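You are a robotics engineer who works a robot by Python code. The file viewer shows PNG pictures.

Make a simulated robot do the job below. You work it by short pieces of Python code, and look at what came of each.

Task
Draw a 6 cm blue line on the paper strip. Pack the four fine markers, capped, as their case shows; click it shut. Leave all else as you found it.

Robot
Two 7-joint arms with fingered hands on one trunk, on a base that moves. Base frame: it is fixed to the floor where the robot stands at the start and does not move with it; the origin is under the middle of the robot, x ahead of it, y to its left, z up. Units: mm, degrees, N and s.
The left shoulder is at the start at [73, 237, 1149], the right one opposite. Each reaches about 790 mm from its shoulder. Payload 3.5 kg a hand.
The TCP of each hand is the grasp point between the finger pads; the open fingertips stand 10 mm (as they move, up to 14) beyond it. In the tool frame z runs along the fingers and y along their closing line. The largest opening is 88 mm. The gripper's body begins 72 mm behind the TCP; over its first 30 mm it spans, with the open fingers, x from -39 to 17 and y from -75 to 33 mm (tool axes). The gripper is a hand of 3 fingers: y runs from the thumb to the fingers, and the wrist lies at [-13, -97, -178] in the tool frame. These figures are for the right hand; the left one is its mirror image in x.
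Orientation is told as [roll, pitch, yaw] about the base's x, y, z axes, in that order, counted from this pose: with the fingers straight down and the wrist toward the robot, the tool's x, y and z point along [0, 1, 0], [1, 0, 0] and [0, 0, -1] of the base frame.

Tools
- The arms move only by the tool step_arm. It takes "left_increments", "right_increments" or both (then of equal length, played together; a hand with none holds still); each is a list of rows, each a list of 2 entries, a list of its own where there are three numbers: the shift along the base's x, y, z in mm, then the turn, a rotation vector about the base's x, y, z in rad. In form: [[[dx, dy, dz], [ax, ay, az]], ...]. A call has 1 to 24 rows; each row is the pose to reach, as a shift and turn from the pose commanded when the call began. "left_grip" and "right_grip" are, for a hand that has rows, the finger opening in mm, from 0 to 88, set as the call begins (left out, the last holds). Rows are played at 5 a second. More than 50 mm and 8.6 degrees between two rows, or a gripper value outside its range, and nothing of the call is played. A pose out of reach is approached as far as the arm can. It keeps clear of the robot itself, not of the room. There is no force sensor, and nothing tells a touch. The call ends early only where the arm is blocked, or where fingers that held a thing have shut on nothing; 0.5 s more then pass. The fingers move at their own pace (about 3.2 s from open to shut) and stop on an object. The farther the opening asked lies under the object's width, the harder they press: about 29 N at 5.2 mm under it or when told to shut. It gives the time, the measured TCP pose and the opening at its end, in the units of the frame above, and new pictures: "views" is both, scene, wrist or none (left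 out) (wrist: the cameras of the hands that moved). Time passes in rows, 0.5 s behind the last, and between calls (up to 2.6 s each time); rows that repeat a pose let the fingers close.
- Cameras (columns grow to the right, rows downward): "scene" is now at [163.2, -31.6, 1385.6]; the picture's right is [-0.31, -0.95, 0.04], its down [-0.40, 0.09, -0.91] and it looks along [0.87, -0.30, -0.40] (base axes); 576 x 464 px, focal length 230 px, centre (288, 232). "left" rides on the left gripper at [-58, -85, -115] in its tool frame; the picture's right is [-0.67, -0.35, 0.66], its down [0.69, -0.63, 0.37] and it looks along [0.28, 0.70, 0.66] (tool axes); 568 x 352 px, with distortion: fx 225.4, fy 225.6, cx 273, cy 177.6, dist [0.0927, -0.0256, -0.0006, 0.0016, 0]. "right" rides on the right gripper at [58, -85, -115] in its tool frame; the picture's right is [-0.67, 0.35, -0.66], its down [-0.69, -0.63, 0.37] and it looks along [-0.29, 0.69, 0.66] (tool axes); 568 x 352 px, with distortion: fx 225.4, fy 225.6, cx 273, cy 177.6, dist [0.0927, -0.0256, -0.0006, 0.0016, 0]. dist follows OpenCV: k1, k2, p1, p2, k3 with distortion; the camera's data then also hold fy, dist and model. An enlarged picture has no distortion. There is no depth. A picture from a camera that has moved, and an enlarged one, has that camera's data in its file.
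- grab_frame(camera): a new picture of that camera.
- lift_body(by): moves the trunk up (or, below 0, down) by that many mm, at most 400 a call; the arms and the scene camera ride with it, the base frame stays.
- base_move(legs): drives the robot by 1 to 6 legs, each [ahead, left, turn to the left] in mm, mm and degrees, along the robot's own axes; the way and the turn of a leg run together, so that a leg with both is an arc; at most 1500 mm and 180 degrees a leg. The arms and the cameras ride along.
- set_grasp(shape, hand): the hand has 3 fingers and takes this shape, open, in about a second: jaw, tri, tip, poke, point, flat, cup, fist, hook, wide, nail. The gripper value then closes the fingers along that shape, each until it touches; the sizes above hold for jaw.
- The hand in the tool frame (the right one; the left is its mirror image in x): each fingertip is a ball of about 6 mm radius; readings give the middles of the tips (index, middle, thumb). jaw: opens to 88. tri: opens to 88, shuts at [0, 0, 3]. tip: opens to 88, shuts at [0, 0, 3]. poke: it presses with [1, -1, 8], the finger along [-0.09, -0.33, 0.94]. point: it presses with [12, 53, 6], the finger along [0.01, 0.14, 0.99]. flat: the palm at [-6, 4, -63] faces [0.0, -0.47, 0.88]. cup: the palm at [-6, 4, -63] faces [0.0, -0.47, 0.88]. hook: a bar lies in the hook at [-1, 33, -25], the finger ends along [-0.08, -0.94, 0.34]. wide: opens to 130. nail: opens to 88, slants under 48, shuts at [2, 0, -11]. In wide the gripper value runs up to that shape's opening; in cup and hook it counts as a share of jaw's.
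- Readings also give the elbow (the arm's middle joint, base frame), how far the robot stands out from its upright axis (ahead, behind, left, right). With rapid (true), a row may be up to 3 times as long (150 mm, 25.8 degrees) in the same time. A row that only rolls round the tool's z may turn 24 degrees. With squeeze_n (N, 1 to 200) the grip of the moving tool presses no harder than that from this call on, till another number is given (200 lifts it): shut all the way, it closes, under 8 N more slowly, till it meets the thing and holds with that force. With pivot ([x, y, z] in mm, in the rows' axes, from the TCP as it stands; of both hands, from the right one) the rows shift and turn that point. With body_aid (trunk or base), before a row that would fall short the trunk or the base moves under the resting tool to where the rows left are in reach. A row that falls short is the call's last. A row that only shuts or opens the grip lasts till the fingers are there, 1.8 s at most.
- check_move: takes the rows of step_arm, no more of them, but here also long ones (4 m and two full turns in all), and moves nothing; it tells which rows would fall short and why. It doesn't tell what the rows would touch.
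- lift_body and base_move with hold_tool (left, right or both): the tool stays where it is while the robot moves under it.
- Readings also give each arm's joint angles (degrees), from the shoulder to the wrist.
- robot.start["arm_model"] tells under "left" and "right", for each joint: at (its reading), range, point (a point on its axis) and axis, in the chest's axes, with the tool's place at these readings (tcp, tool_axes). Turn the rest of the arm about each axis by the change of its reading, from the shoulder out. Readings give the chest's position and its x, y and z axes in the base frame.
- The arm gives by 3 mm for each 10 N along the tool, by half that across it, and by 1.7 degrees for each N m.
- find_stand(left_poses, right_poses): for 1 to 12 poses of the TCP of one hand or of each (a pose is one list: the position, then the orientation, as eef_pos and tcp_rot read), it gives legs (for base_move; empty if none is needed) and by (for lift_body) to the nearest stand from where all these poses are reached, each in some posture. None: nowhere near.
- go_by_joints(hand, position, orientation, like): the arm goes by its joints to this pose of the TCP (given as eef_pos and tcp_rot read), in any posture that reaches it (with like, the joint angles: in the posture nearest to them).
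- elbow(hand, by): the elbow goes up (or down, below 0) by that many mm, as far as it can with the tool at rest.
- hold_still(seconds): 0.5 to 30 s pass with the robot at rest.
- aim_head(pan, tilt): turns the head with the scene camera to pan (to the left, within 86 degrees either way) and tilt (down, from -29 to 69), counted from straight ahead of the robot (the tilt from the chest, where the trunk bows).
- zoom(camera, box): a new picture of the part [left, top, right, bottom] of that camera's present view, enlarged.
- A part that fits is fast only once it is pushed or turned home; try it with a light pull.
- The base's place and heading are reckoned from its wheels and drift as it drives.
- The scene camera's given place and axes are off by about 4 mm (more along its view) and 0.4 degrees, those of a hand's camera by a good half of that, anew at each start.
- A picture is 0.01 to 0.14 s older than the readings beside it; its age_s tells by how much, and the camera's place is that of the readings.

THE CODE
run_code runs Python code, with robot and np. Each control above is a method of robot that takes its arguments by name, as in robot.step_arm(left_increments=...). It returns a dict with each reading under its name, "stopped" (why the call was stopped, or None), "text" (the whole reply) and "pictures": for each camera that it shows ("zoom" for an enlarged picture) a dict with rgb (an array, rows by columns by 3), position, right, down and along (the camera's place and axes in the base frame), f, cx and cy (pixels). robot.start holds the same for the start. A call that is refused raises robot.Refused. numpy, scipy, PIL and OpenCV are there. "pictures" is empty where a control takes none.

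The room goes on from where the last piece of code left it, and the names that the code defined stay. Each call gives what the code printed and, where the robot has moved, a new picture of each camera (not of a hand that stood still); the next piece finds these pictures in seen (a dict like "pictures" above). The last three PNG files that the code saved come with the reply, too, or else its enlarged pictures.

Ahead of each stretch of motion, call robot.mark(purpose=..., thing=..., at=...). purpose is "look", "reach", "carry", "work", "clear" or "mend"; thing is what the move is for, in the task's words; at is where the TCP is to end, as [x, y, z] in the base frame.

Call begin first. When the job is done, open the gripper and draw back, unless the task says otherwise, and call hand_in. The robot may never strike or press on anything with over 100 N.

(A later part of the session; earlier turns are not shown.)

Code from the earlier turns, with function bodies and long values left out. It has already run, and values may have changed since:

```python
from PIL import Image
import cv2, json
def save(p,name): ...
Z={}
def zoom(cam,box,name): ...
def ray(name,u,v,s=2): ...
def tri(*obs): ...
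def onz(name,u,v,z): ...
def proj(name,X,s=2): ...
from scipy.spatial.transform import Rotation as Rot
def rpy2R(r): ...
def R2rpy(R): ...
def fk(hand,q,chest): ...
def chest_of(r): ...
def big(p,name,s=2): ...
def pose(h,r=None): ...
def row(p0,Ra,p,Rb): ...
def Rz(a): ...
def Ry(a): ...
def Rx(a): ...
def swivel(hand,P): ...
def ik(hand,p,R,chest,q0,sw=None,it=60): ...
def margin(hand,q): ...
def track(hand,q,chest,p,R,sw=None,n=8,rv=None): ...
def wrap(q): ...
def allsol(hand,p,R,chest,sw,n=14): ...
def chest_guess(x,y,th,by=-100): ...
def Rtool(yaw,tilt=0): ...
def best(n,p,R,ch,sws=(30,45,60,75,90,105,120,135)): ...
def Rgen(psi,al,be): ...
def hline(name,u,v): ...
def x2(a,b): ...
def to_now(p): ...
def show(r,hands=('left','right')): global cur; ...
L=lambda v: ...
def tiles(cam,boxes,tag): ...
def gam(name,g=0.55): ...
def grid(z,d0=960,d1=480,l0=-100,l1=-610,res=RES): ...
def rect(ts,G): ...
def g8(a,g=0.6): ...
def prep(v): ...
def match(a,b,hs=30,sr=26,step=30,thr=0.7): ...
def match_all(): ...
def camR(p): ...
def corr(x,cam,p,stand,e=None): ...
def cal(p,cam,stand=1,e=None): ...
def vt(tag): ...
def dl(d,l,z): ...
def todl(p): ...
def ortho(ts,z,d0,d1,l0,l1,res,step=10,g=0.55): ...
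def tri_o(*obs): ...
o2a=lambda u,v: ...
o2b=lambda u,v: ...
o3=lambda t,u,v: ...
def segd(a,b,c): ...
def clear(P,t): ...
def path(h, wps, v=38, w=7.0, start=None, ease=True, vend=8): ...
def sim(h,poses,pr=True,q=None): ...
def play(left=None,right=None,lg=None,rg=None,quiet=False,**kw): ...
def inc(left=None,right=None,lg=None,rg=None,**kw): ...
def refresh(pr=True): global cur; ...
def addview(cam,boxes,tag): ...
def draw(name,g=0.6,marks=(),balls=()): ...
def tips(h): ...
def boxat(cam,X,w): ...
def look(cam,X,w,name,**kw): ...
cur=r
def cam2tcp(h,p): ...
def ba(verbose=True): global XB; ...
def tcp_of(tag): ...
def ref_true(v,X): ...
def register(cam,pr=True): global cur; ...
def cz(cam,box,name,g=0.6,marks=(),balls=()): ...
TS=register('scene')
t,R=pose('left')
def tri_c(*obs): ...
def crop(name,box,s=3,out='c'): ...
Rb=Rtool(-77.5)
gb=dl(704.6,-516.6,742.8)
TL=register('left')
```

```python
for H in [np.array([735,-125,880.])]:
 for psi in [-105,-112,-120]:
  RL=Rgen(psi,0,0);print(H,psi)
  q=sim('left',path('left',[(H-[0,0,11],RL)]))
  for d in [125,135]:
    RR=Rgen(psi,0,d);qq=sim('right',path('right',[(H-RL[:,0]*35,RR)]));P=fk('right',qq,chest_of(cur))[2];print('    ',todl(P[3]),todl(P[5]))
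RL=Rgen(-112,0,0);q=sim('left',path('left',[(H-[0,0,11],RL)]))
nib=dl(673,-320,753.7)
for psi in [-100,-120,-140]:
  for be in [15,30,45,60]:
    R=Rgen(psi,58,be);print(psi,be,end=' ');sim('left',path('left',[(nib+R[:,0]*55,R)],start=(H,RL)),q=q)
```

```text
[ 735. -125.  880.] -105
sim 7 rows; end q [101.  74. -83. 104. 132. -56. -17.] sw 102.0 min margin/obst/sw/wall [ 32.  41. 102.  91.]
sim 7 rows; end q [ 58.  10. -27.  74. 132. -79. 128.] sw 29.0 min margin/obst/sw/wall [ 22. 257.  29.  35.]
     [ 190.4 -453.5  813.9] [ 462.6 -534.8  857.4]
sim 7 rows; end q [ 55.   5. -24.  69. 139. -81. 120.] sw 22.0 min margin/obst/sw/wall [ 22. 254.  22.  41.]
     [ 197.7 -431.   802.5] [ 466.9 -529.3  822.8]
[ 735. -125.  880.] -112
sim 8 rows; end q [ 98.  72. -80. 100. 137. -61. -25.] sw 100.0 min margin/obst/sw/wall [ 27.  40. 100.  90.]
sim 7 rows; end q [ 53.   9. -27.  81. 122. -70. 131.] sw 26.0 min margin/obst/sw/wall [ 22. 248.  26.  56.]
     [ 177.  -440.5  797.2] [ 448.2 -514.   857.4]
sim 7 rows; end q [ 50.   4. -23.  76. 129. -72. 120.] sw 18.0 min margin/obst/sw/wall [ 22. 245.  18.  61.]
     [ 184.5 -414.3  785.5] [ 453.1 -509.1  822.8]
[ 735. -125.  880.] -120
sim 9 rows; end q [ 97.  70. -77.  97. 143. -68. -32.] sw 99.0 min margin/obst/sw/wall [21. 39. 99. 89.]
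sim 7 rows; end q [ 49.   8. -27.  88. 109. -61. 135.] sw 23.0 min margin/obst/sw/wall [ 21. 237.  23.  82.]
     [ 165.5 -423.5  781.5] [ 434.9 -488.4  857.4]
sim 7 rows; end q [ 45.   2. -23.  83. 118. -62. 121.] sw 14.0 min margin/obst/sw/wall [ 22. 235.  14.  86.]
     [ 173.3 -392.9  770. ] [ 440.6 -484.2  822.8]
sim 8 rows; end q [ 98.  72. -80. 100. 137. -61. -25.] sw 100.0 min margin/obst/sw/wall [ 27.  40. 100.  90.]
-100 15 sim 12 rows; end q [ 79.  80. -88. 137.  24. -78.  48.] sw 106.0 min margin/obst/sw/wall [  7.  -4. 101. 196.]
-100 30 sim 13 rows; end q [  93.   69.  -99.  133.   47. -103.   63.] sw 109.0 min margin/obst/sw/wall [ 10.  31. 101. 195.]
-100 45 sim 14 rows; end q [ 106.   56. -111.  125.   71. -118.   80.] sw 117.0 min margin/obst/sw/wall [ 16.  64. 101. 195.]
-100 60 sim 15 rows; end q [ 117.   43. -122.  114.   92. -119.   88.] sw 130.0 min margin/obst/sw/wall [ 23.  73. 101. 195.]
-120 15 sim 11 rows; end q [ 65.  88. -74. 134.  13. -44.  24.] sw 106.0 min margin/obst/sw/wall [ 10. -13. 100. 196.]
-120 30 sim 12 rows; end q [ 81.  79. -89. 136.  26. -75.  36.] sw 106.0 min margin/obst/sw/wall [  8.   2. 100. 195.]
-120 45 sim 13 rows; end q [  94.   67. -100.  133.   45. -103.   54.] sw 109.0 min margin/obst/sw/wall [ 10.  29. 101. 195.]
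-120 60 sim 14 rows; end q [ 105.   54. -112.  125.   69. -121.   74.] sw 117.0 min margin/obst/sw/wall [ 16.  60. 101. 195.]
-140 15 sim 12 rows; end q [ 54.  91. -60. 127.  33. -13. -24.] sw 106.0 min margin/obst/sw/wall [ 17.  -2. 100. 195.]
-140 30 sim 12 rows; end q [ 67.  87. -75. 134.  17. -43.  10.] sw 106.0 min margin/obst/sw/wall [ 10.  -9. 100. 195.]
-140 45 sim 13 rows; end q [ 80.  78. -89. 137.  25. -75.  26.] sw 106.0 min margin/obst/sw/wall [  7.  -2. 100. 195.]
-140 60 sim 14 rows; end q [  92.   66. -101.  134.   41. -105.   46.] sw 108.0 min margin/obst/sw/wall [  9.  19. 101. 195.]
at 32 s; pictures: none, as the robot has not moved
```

```python
H=np.array([730,-115,880.]);RL=Rgen(-115,0,0);RR=Rgen(-115,0,122)
pl_=path('left',[(pose('left')[0]+[-10,8,25],Rgen(-82,0,0)),(H-[0,0,11],RL)],v=25,w=5.5);pr_=path('right',[(H-RL[:,0]*88,RR)],v=12,w=4)
sim('left',pl_);sim('right',pr_)
robot.mark(purpose='carry',thing='blue marker',at=L(H-[0,0,11]))
p0,Ra=pose('left');p1,Rb1=pose('right');n=max(len(pl_),len(pr_))
print(robot.check_move(left_increments=[row(p0,Ra,*a) for a in pl_+[pl_[-1]]*(n-len(pl_))],right_increments=[row(p1,Rb1,*a) for a in pr_+[pr_[-1]]*(n-len(pr_))])['text'])
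r=play(left=pl_,right=pr_,rg=30)
TL=register('left');TR=register('right');TS=register('scene')
X=H-RL[:,0]*45
look('scene',X,110,'a',balls=[(t,6) for t in tips('right')]);look('left',X,260,'b',balls=[(t,6) for t in tips('right')]);look('right',X,260,'c',balls=[(t,6) for t in tips('right')])
```

```text
sim 10 rows; end q [ 97.  74. -79. 101. 139. -63. -28.] sw 100.0 min margin/obst/sw/wall [ 25.  40. 100.  87.]
sim 13 rows; end q [ 45.  12. -32. 100. 106. -62. 143.] sw 26.0 min margin/obst/sw/wall [ 20. 205.  26.  92.]
every row is in reach
left fingertips at the last pose, as now bent (base frame): [[726.0, -122.0, 881.0], [739.0, -117.0, 918.0], [735.0, -106.0, 882.0]]
right fingertips at the last pose, as now bent (base frame): [[666.0, -55.0, 839.0], [654.0, -47.0, 839.0], [639.0, -101.0, 923.0]]
t 35.3 stopped: None
  left [732.9, -116.0, 869.8] [-0.1, -0.2, -114.6] w 6.2 q [98.4, 74.1, -79.4, 101.4, 140.3, -62.9, -28.4] elb [697.0, 238.9, 1085.0] l -58 sw 100 tips [[-2.9, 7.2, -11.1], [7.8, -1.8, -48.5], [-1.8, -10.8, -11.7]]
  right [647.7, -77.8, 880.2] [-179.6, 58.0, 65.2] w 28.4 q [45.0, 12.6, -32.8, 101.4, 104.9, -60.8, 143.9] elb [290.3, -339.1, 771.1] l -427 sw 27 tips [[4.9, 21.4, 3.5], [-9.2, 20.9, 3.1], [0.3, -22.2, 2.8]]
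  chest [240.8, -7.9, 1035.9] [0.8224, -0.4894, -0.2901] base [191.7, 20.7, -30.8] [597.0, 264.0, 523.0, 321.0]
["left joints allow a turn about the tool's z of: [50.0, -180.0]", "right joints allow a turn about the tool's z of: [60.0, -360.0]"]
left reg n 550 e [-0.85  1.18  0.1   0.01  0.01  0.  ] res 0.04
  tcp [ 731.3 -113.6  869.2] dl [ 626.  -394.6  869.2] [  -0.    -0.1 -114.7]
right reg n 436 e [-2.37  1.03 -1.51  0.06 -0.   -0.01] res 0.07
  tcp [647.1 -76.6 879.2] dl [ 563.5 -327.3  879.2] [-179.6   58.    65.3]
scene reg n 1229 e [-0.49  0.53 -0.04 -0.02 -0.02 -0.02] res 0.04
at 35 s; pictures: scene, right, left, a.png, b.png, c.png
```

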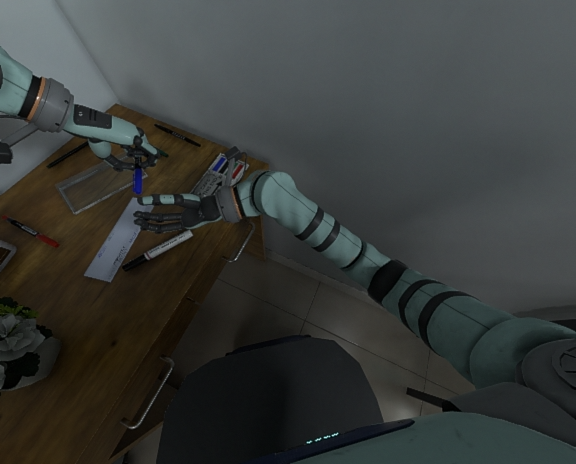

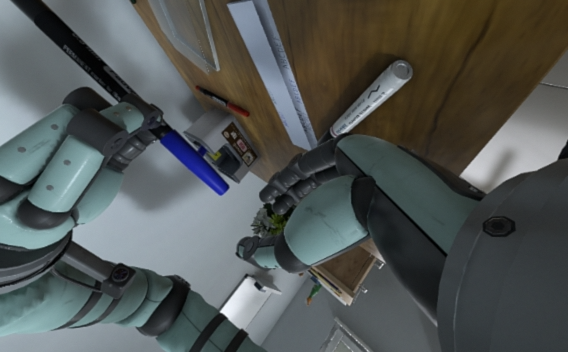

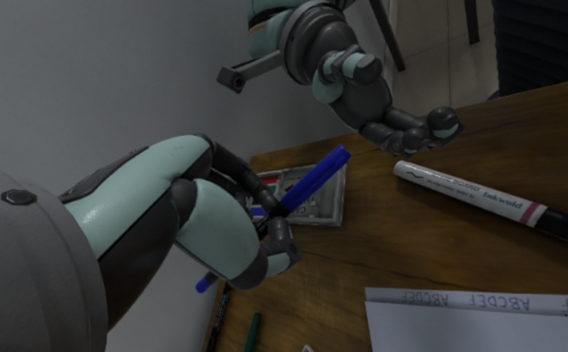

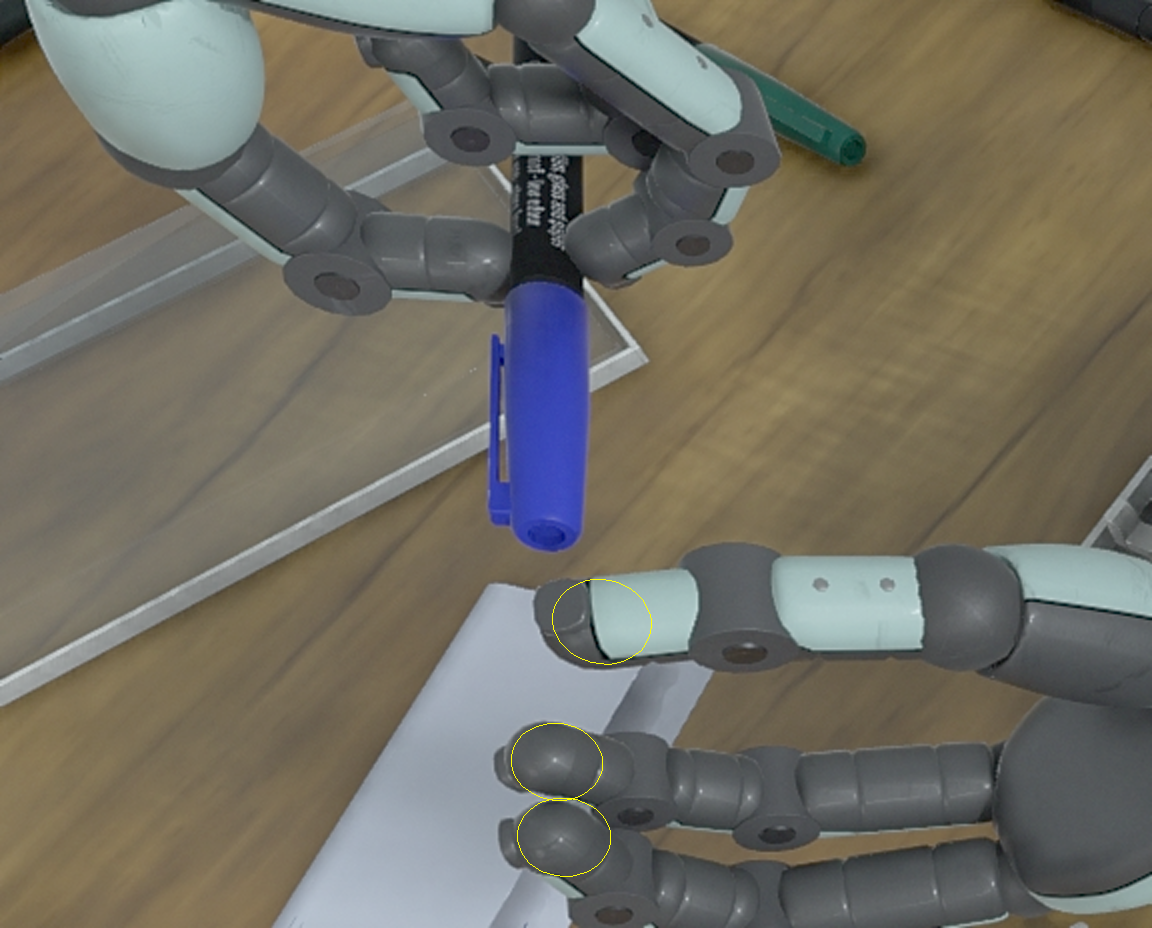

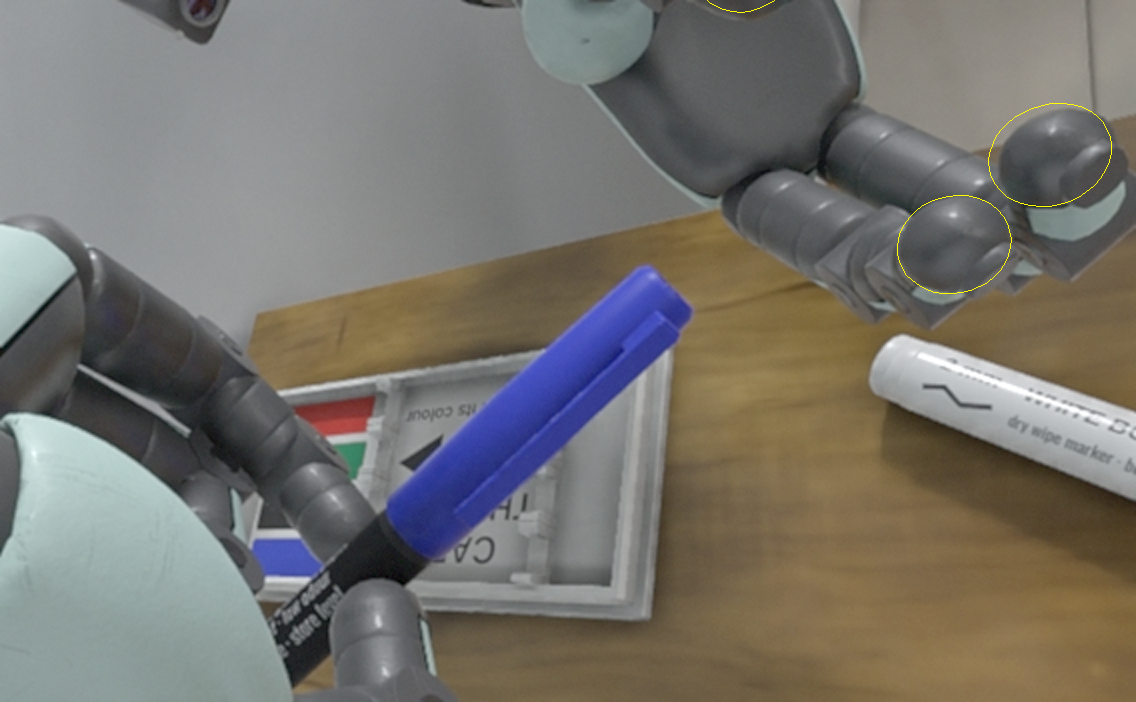

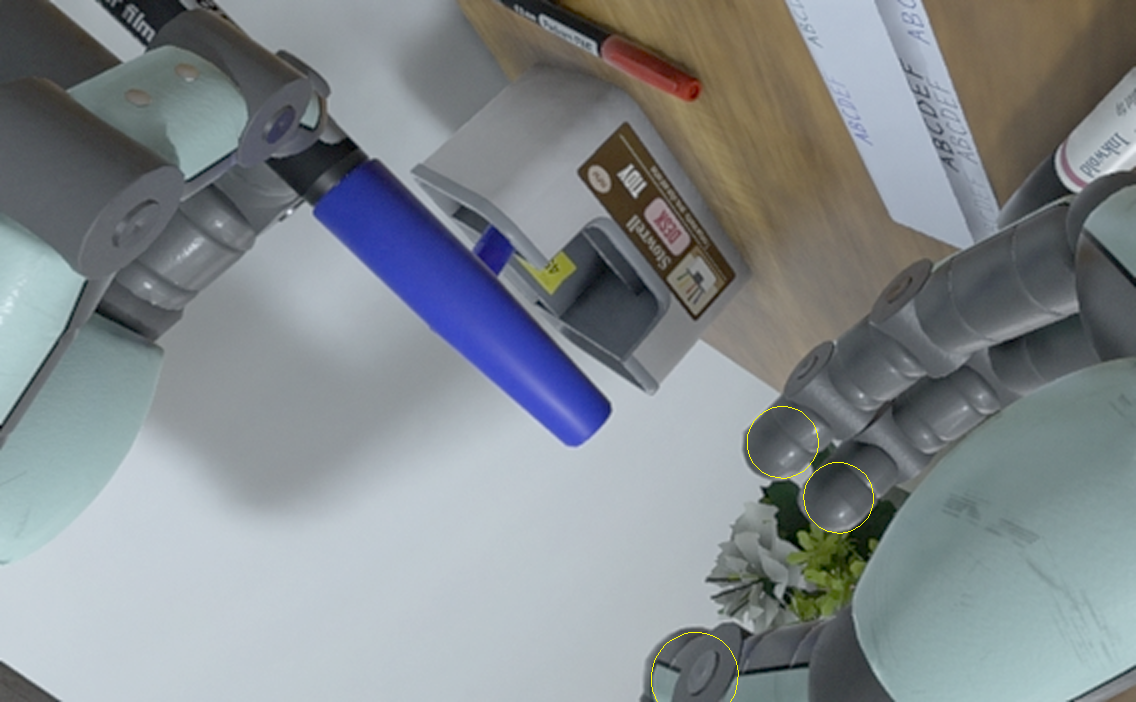

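```python
E,e=tri(('a',547,534),('b',668,289),('c',592,424));print(E,e)
M,e=tri(('a',546,307),('b',411,531),('c',345,186));print(M,e,np.linalg.norm(E-M))
def intool(h,X):
    t,R=pose(h);return R.T@(np.array(X)-t)
for h in ('left','right'):print(h,intool(h,E),intool(h,M))
x,e=tri(('a',553,762),('b',953,246),('c',779,443));print('index',intool('right',x),e)
x,e=tri(('a',556,838),('b',1055,158),('c',836,499));print('middle',intool('right',x),e)
look('left',pose('right')[0],200,'d',balls=[(t,6) for t in tips('right')]);look('right',pose('right')[0],120,'e',balls=[(t,6) for t in tips('right')])
```

```text
[678.5 -85.9 882.5] [0.2 0.2 0.2]
[ 720.4 -106.4  881.1] [0.2 0.4 0.3] 46.73065784419841
left [-59.5  -3.1 -13.3] [-12.8  -2.  -11.9]
right [32.3 -0.3  6. ] [79.   0.3  4.7]
index [ 5.  21.3  4.1] [0.2 0.1 0.1]
middle [-9.3 21.2  4.1] [0.1 0.1 0.1]
at 35 s; pictures: d.png, e.png
```

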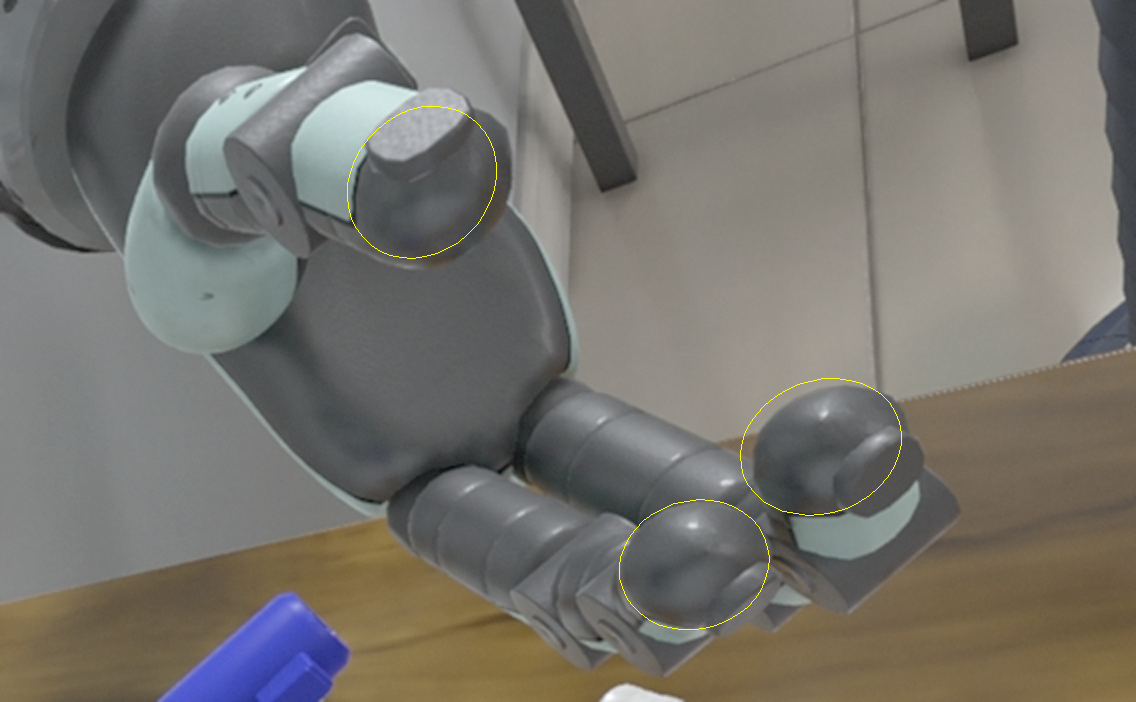

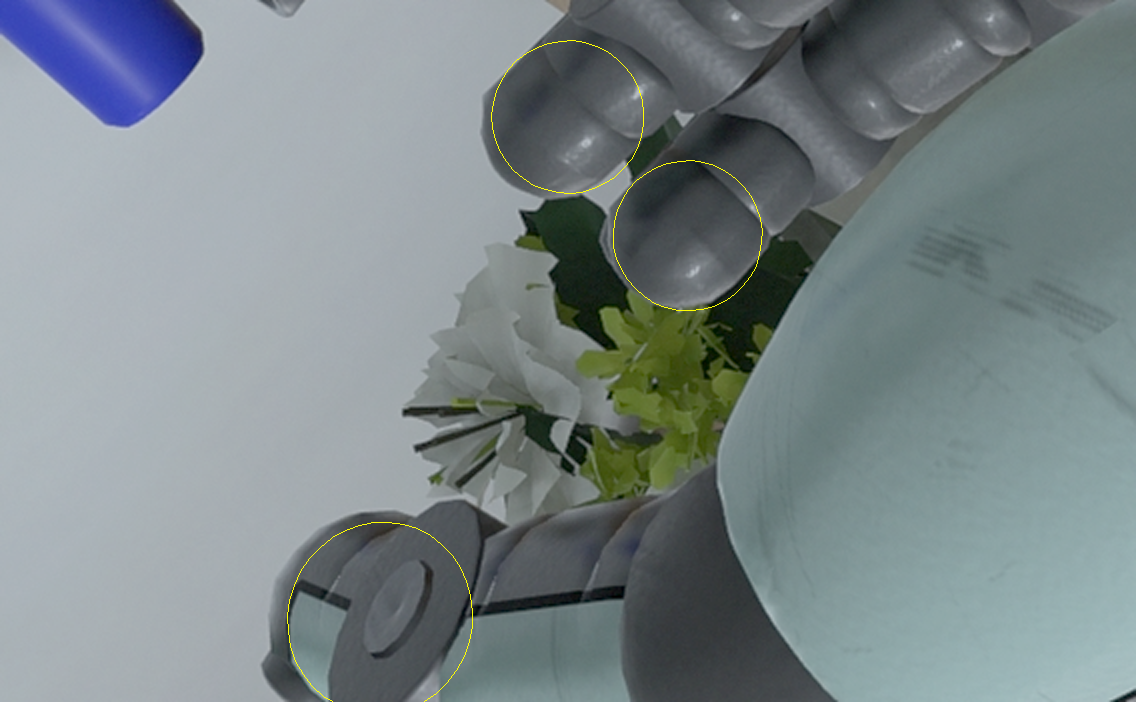

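```python
def align_x(R,a):
    a=a/np.linalg.norm(a);v=np.cross(R[:,0],a);return Rot.from_rotvec(v/np.linalg.norm(v)*np.arcsin(min(1,np.linalg.norm(v)))).as_matrix()@R
ax=(M-E)/np.linalg.norm(M-E)
RR2=align_x(pose('right')[1],ax);pR=E+ax*28-RR2@np.array([0,-0.3,1.5])
robot.mark(purpose='reach',thing='cap of the blue marker',at=L(pR))
r=play(right=path('right',[(pR-ax*35,RR2),(pR,RR2)],v=20,vend=3),rg=22)
TL=register('left');TR=register('right');TS=register('scene')
X=E+ax*30
look('scene',X,110,'a',marks=[E,M]);look('left',X,200,'b',marks=[E,M]);look('right',X,200,'c',marks=[E,M])
print(intool('right',E),intool('right',M))
```

```text
t 36.8 stopped: None
  right [705.9, -100.3, 880.4] [-177.5, 58.1, 66.4] w 21.8 q [54.6, 12.4, -32.3, 86.6, 114.2, -59.9, 136.6] elb [334.6, -349.1, 802.8] l -453 sw 32 tips [[4.3, 17.1, 3.1], [-9.5, 17.9, 2.8], [0.0, -17.6, 3.4]]
  chest [241.1, -8.0, 1035.8] [0.8223, -0.4893, -0.2906] base [191.7, 20.7, -30.8] [599.0, 264.0, 524.0, 313.0]
["right joints allow a turn about the tool's z of: [50.0, -60.0]"]
left reg n 528 e [-0.84  1.42  0.07 -0.02  0.01 -0.01] res 0.03
  tcp [ 731.3 -113.4  869.3] dl [ 626.1 -394.5  869.3] [   0.    -0.1 -114.8]
right reg n 396 e [-2.13  1.66 -1.85  0.03  0.04  0.03] res 0.05
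  tcp [705.4 -99.5 879.7] dl [ 607.9 -371.4  879.7] [-177.4   58.2   66.3]
scene reg n 1142 e [-0.53  0.5  -0.05 -0.01 -0.02 -0.02] res 0.04
[-30.2  -1.6   1.6] [16.5 -1.4  1.3]
at 37 s; pictures: scene, right, a.png, b.png, c.png
```

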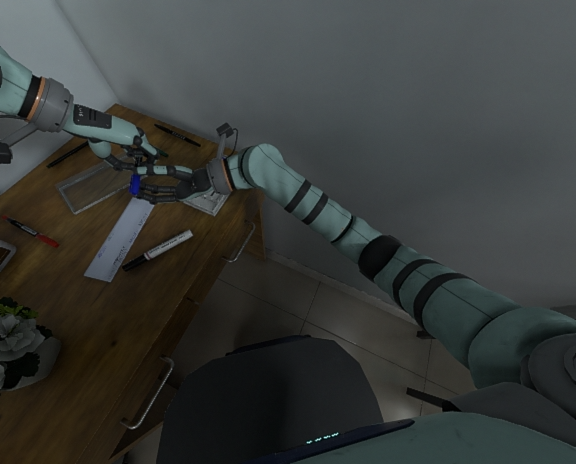

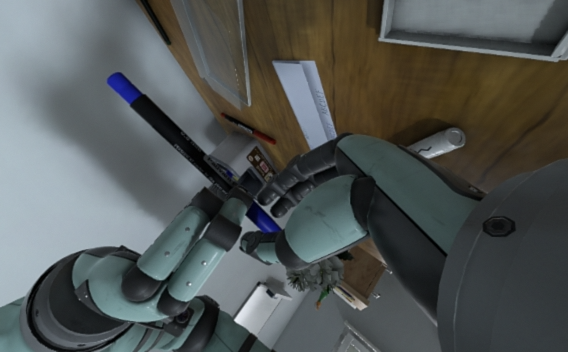

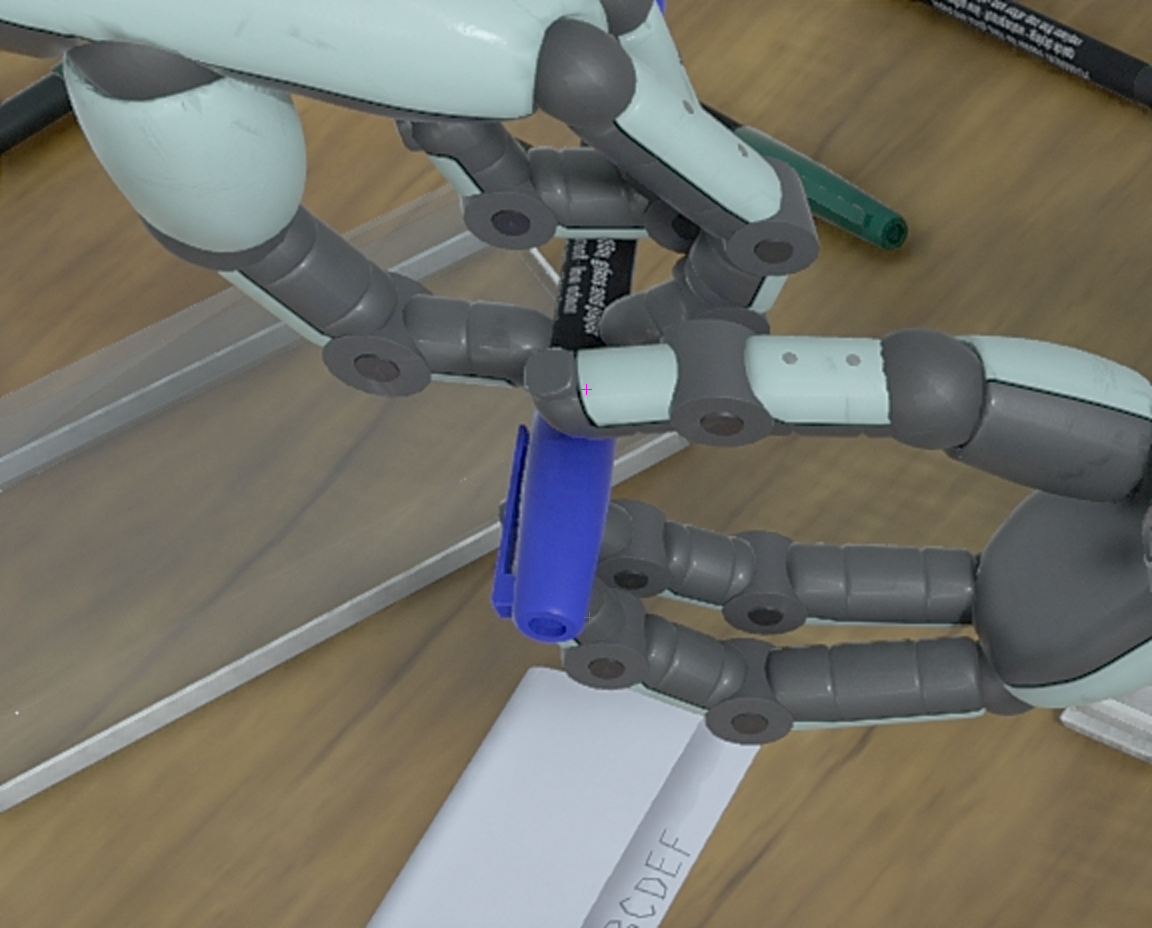

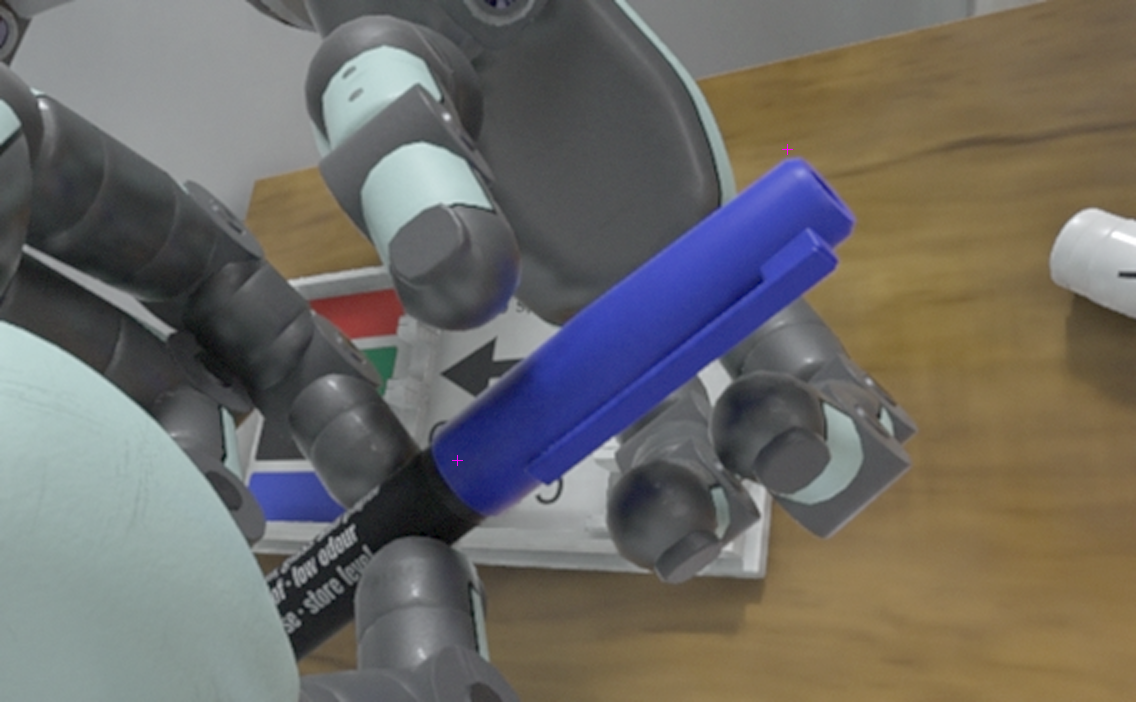

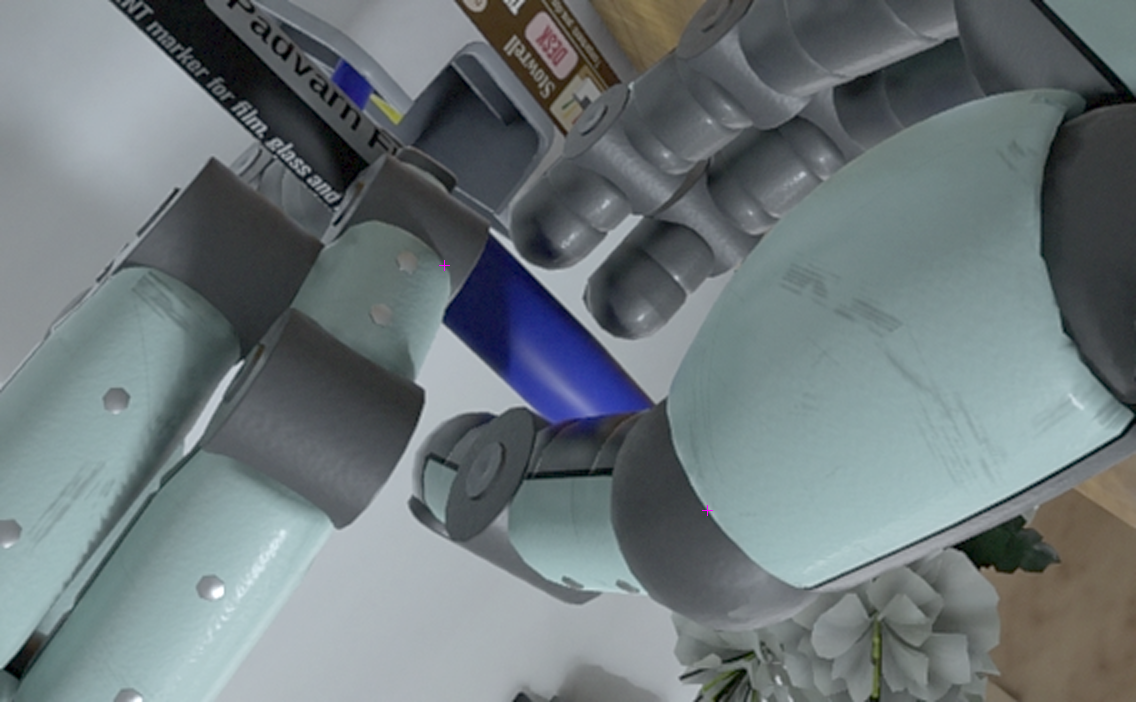

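```python
piv=E+ax*57
E2,e=tri(('a',547,626),('b',824,196));print(E2,e,intool('right',E2),intool('left',E2))
old=Z['b']['rgb'].astype(float)
look('left',X,200,'b2');dif=np.abs(cv2.GaussianBlur(Z['b2']['rgb'].astype(float)-old,(0,0),1.5)).max(2);print('changed px',(dif>25).sum())
ax2=(piv-E2)/np.linalg.norm(piv-E2);t,R=pose('right')
print(intool('right',E2+ax2*29))
if (dif>25).sum()<100:
    pR=E2+ax2*29.5-R@np.array([0,-0.2,1.2]);d=pR-t;print(d)
    r=inc(right=[d,d,d,d,d],rg=0,squeeze_n=20)
    TL=register('left');TR=register('right');TS=register('scene')
    look('scene',X,110,'a');look('left',X,220,'b');look('right',X+ax*30,330,'c')
```

```text
[681.8 -80.4 881.8] [0. 0.] [-29.6   2.4   6.6] [-58.8  -9.2 -12.5]
changed px 0
[-0.8  0.5  3.8]
[0.8 2.4 0.8]
t 38.3 stopped: None
  right [707.0, -98.1, 881.2] [-177.4, 58.1, 66.4] w 3.7 q [54.7, 12.3, -32.6, 86.8, 113.7, -59.5, 137.1] elb [336.3, -347.6, 804.5] l -453 sw 32 tips [[4.6, 3.2, 1.5], [-10.1, 4.7, 1.2], [-1.0, 2.5, -1.7]]
  chest [241.1, -8.0, 1035.8] [0.8223, -0.4893, -0.2905] base [191.7, 20.7, -30.8] [598.0, 264.0, 523.0, 312.0]
["right joints allow a turn about the tool's z of: [50.0, -70.0]"]
left reg n 572 e [-0.71  1.2   0.03  0.02  0.04 -0.03] res 0.04
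  tcp [ 731.3 -114.1  869.4] dl [ 625.9 -395.1  869.4] [  -0.    -0.1 -114.7]
right reg n 380 e [-2.37  0.03 -1.52 -0.01  0.    0.06] res 0.05
  tcp [705.5 -97.  881.1] dl [ 609.  -369.2  881.1] [-177.4   58.2   66.4]
scene reg n 1129 e [-0.51  0.48 -0.02 -0.01 -0.02 -0.02] res 0.04
at 38 s; pictures: scene, right, a.png, b.png, c.png
```

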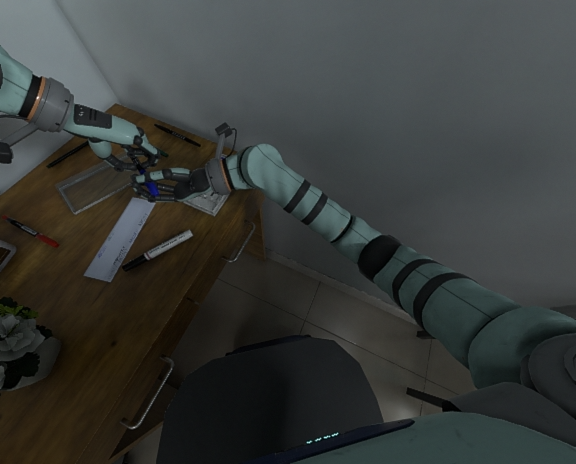

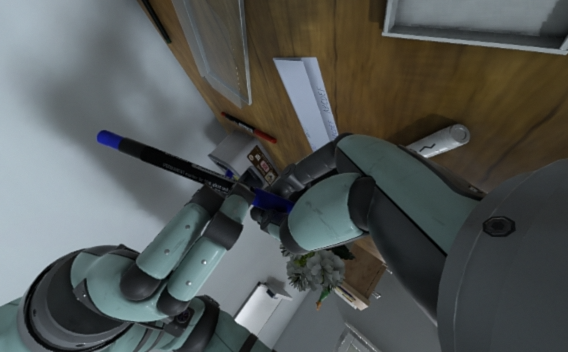

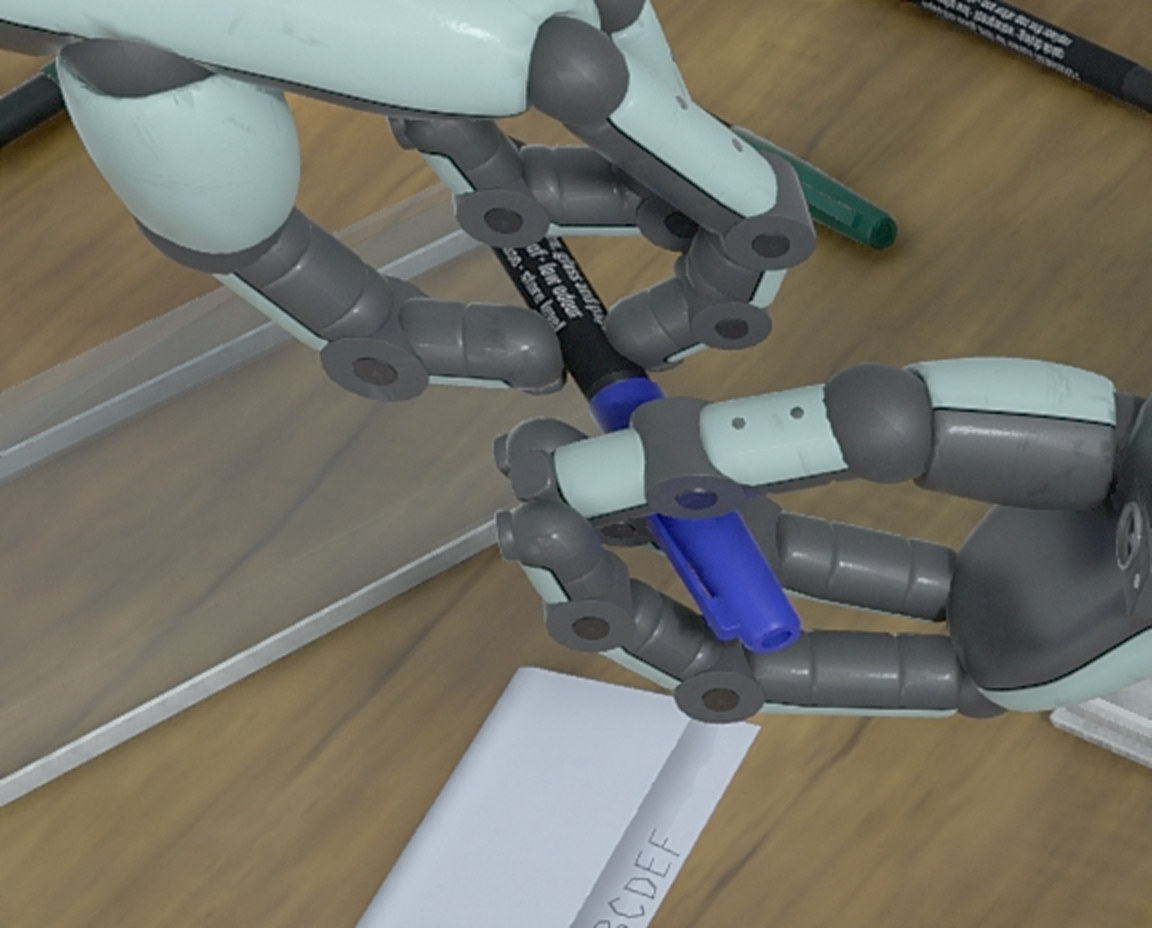

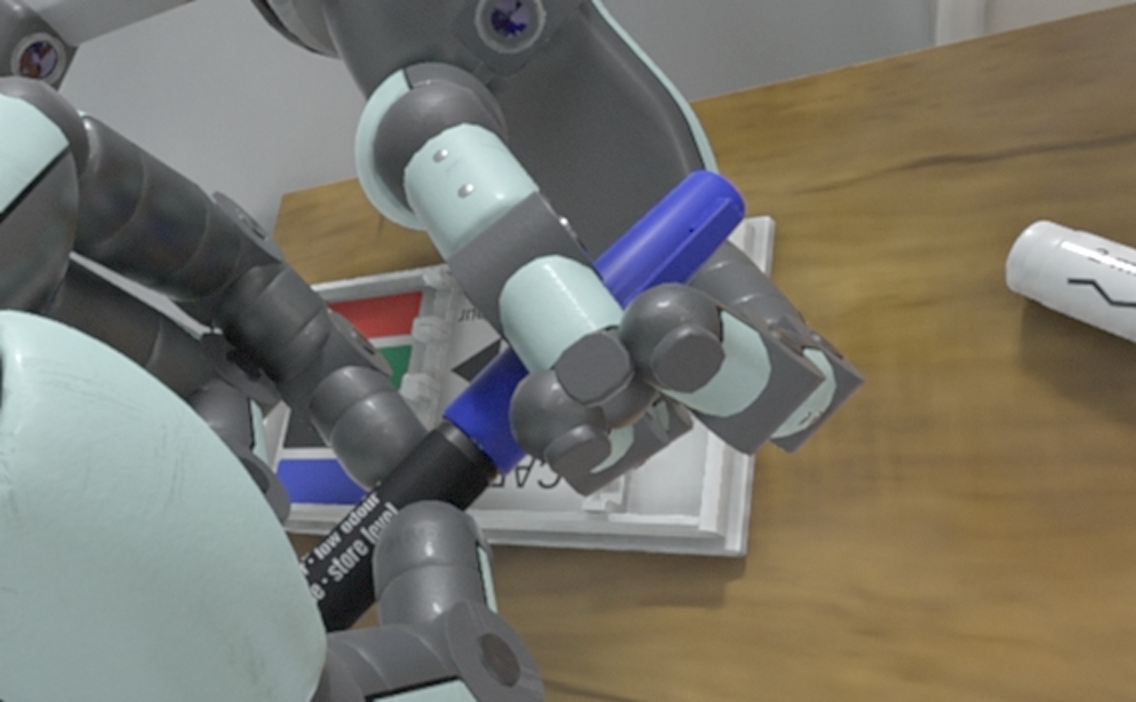

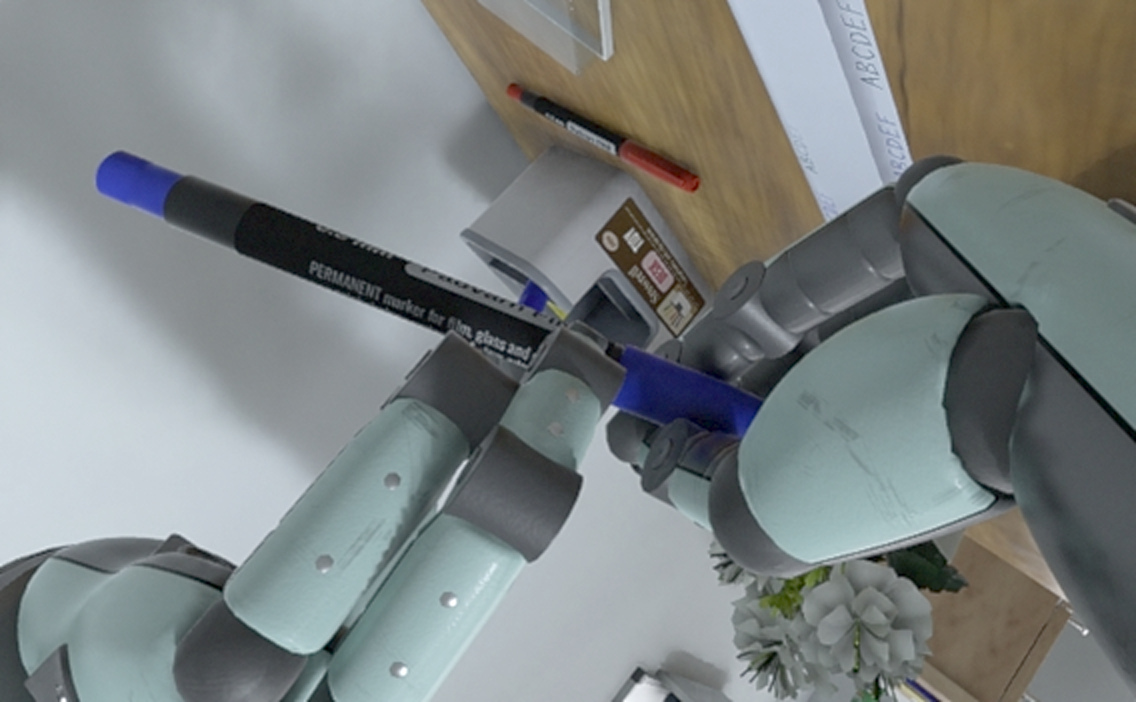

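```python
def onplane(name,u,v,p,n):
    c,d=ray(name,u,v);return c+d*((p-c)@n)/(d@n)
def ontoolx(name,u,v,h,x):
    t,R=pose(h);return intool(h,onplane(name,u,v,t+R[:,0]*x,R[:,0]))
for n,u,v,x in [('mDIP',590,628,-16.5),('mPIP',716,698,-17),('iDIP',620,530,-1),('tIP',696,496,-7),('mtip',550,540,-10),('itip',548,455,4.6)]:print(n,ontoolx('a',u,v,'right',x))
E3,e=tri(('a',775,638),('b',718,196));print(E3,e,intool('right',E3),intool('left',E3))
M3,e=tri(('a',628,408),('b',478,445),('c',617,376));print(M3,e,intool('right',M3),intool('left',M3),np.linalg.norm(M3-E3))
ax3=(M3-E3)/np.linalg.norm(M3-E3)
for s in (15,20,25,30,35,40):print(s,intool('right',E3+ax3*s))
print(proj('c',E3+ax3*143))
look('scene',E3+ax3*25,96,'a');crop('a',(330,250,930,700),2,'a2');look('left',E3+ax3*25,100,'b');look('right',E3+ax3*30,100,'c')
```

```text
mDIP [-16.5  16.6  -4.6]
mPIP [-17.   30.7 -24.2]
iDIP [-1.   9.7 -8.3]
tIP [ -7.   -8.1 -16.5]
mtip [-10.    4.    1.9]
itip [4.6 0.7 2.4]
[ 676.1 -106.5  860.8] [0.2 0.2] [-21.8   6.4 -29.2] [-53.3  16.2   8.6]
[ 719.4 -110.9  875.2] [0.7 0.3 0.5] [18.6  1.2 -8.3] [-12.2   2.1  -5.8] 45.75871689443983
15 [ -8.6   4.7 -22.3]
20 [ -4.1   4.2 -20.1]
25 [  0.3   3.6 -17.8]
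30 [  4.7   3.  -15.5]
35 [  9.1   2.5 -13.2]
40 [ 13.5   1.9 -11. ]
[107.5 175.3]
at 38 s; pictures: a2.png, b.png, c.png
```

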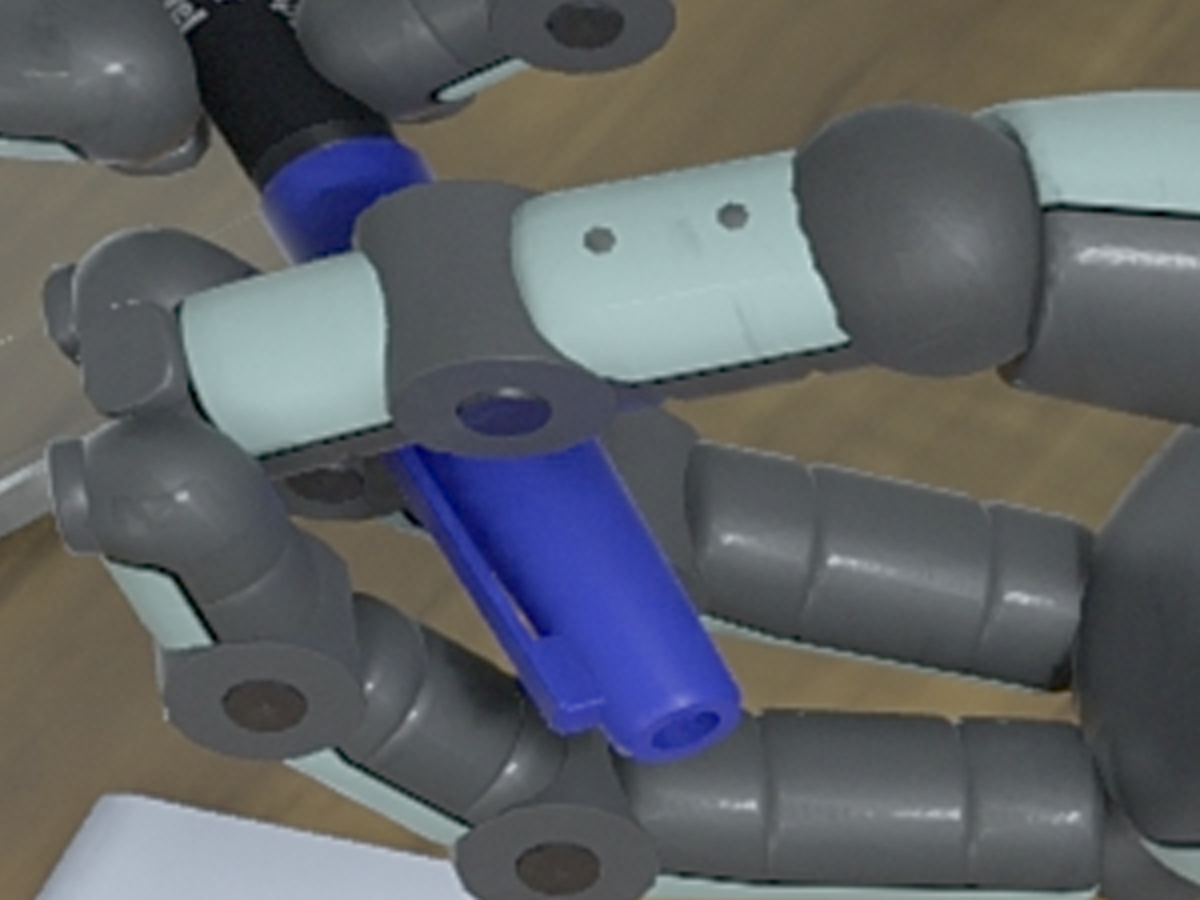

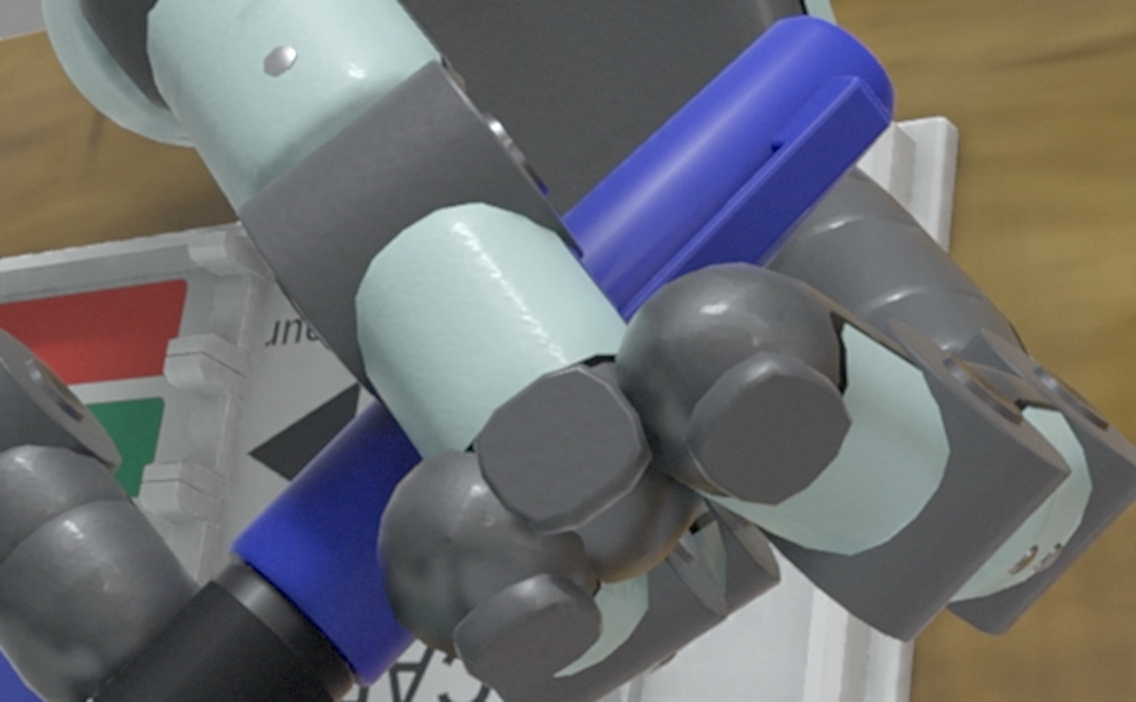

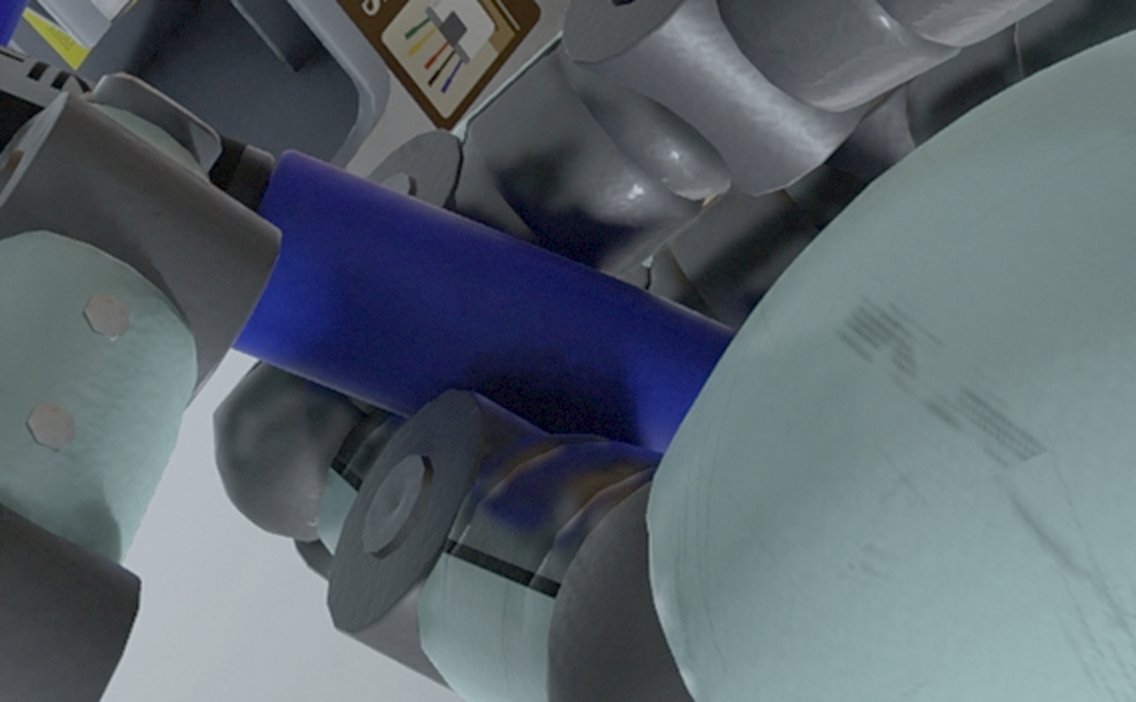

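```python
show(r)
for s in (50,57,64,70):print(s,intool('left',E3+ax3*s))
look('left',E3+ax3*57,95,'b',balls=[(t,6) for t in tips('left')]);look('scene',E3+ax3*45,200,'a');look('left',pose('right')[0],568,'c')
```

```text
t 38.3 stopped: None
  left [732.9, -116.5, 870.0] [-0.1, -0.2, -114.6] w 6.1 q [98.5, 74.1, -79.4, 101.5, 140.2, -62.9, -28.3] elb [696.5, 243.4, 1083.1] l -53 sw 100 tips [[-3.3, 7.5, -9.2], [7.8, -1.8, -48.5], [-3.0, -11.3, -12.1]]
  right [707.0, -98.1, 881.2] [-177.4, 58.1, 66.4] w 3.7 q [54.7, 12.3, -32.6, 86.8, 113.7, -59.5, 137.1] elb [336.3, -347.6, 804.5] l -453 sw 32 tips [[4.6, 3.2, 1.5], [-10.1, 4.7, 1.2], [-1.0, 2.5, -1.7]]
  chest [241.1, -8.0, 1035.8] [0.8223, -0.4893, -0.2905] base [191.7, 20.7, -30.8] [598.0, 264.0, 523.0, 312.0]
["right joints allow a turn about the tool's z of: [50.0, -70.0]"]
50 [-10.9  -0.8  -6.5]
57 [-4.6 -2.9 -8.7]
64 [  1.7  -5.  -11. ]
70 [  7.1  -6.9 -12.9]
at 38 s; pictures: b.png, a.png, c.png
```

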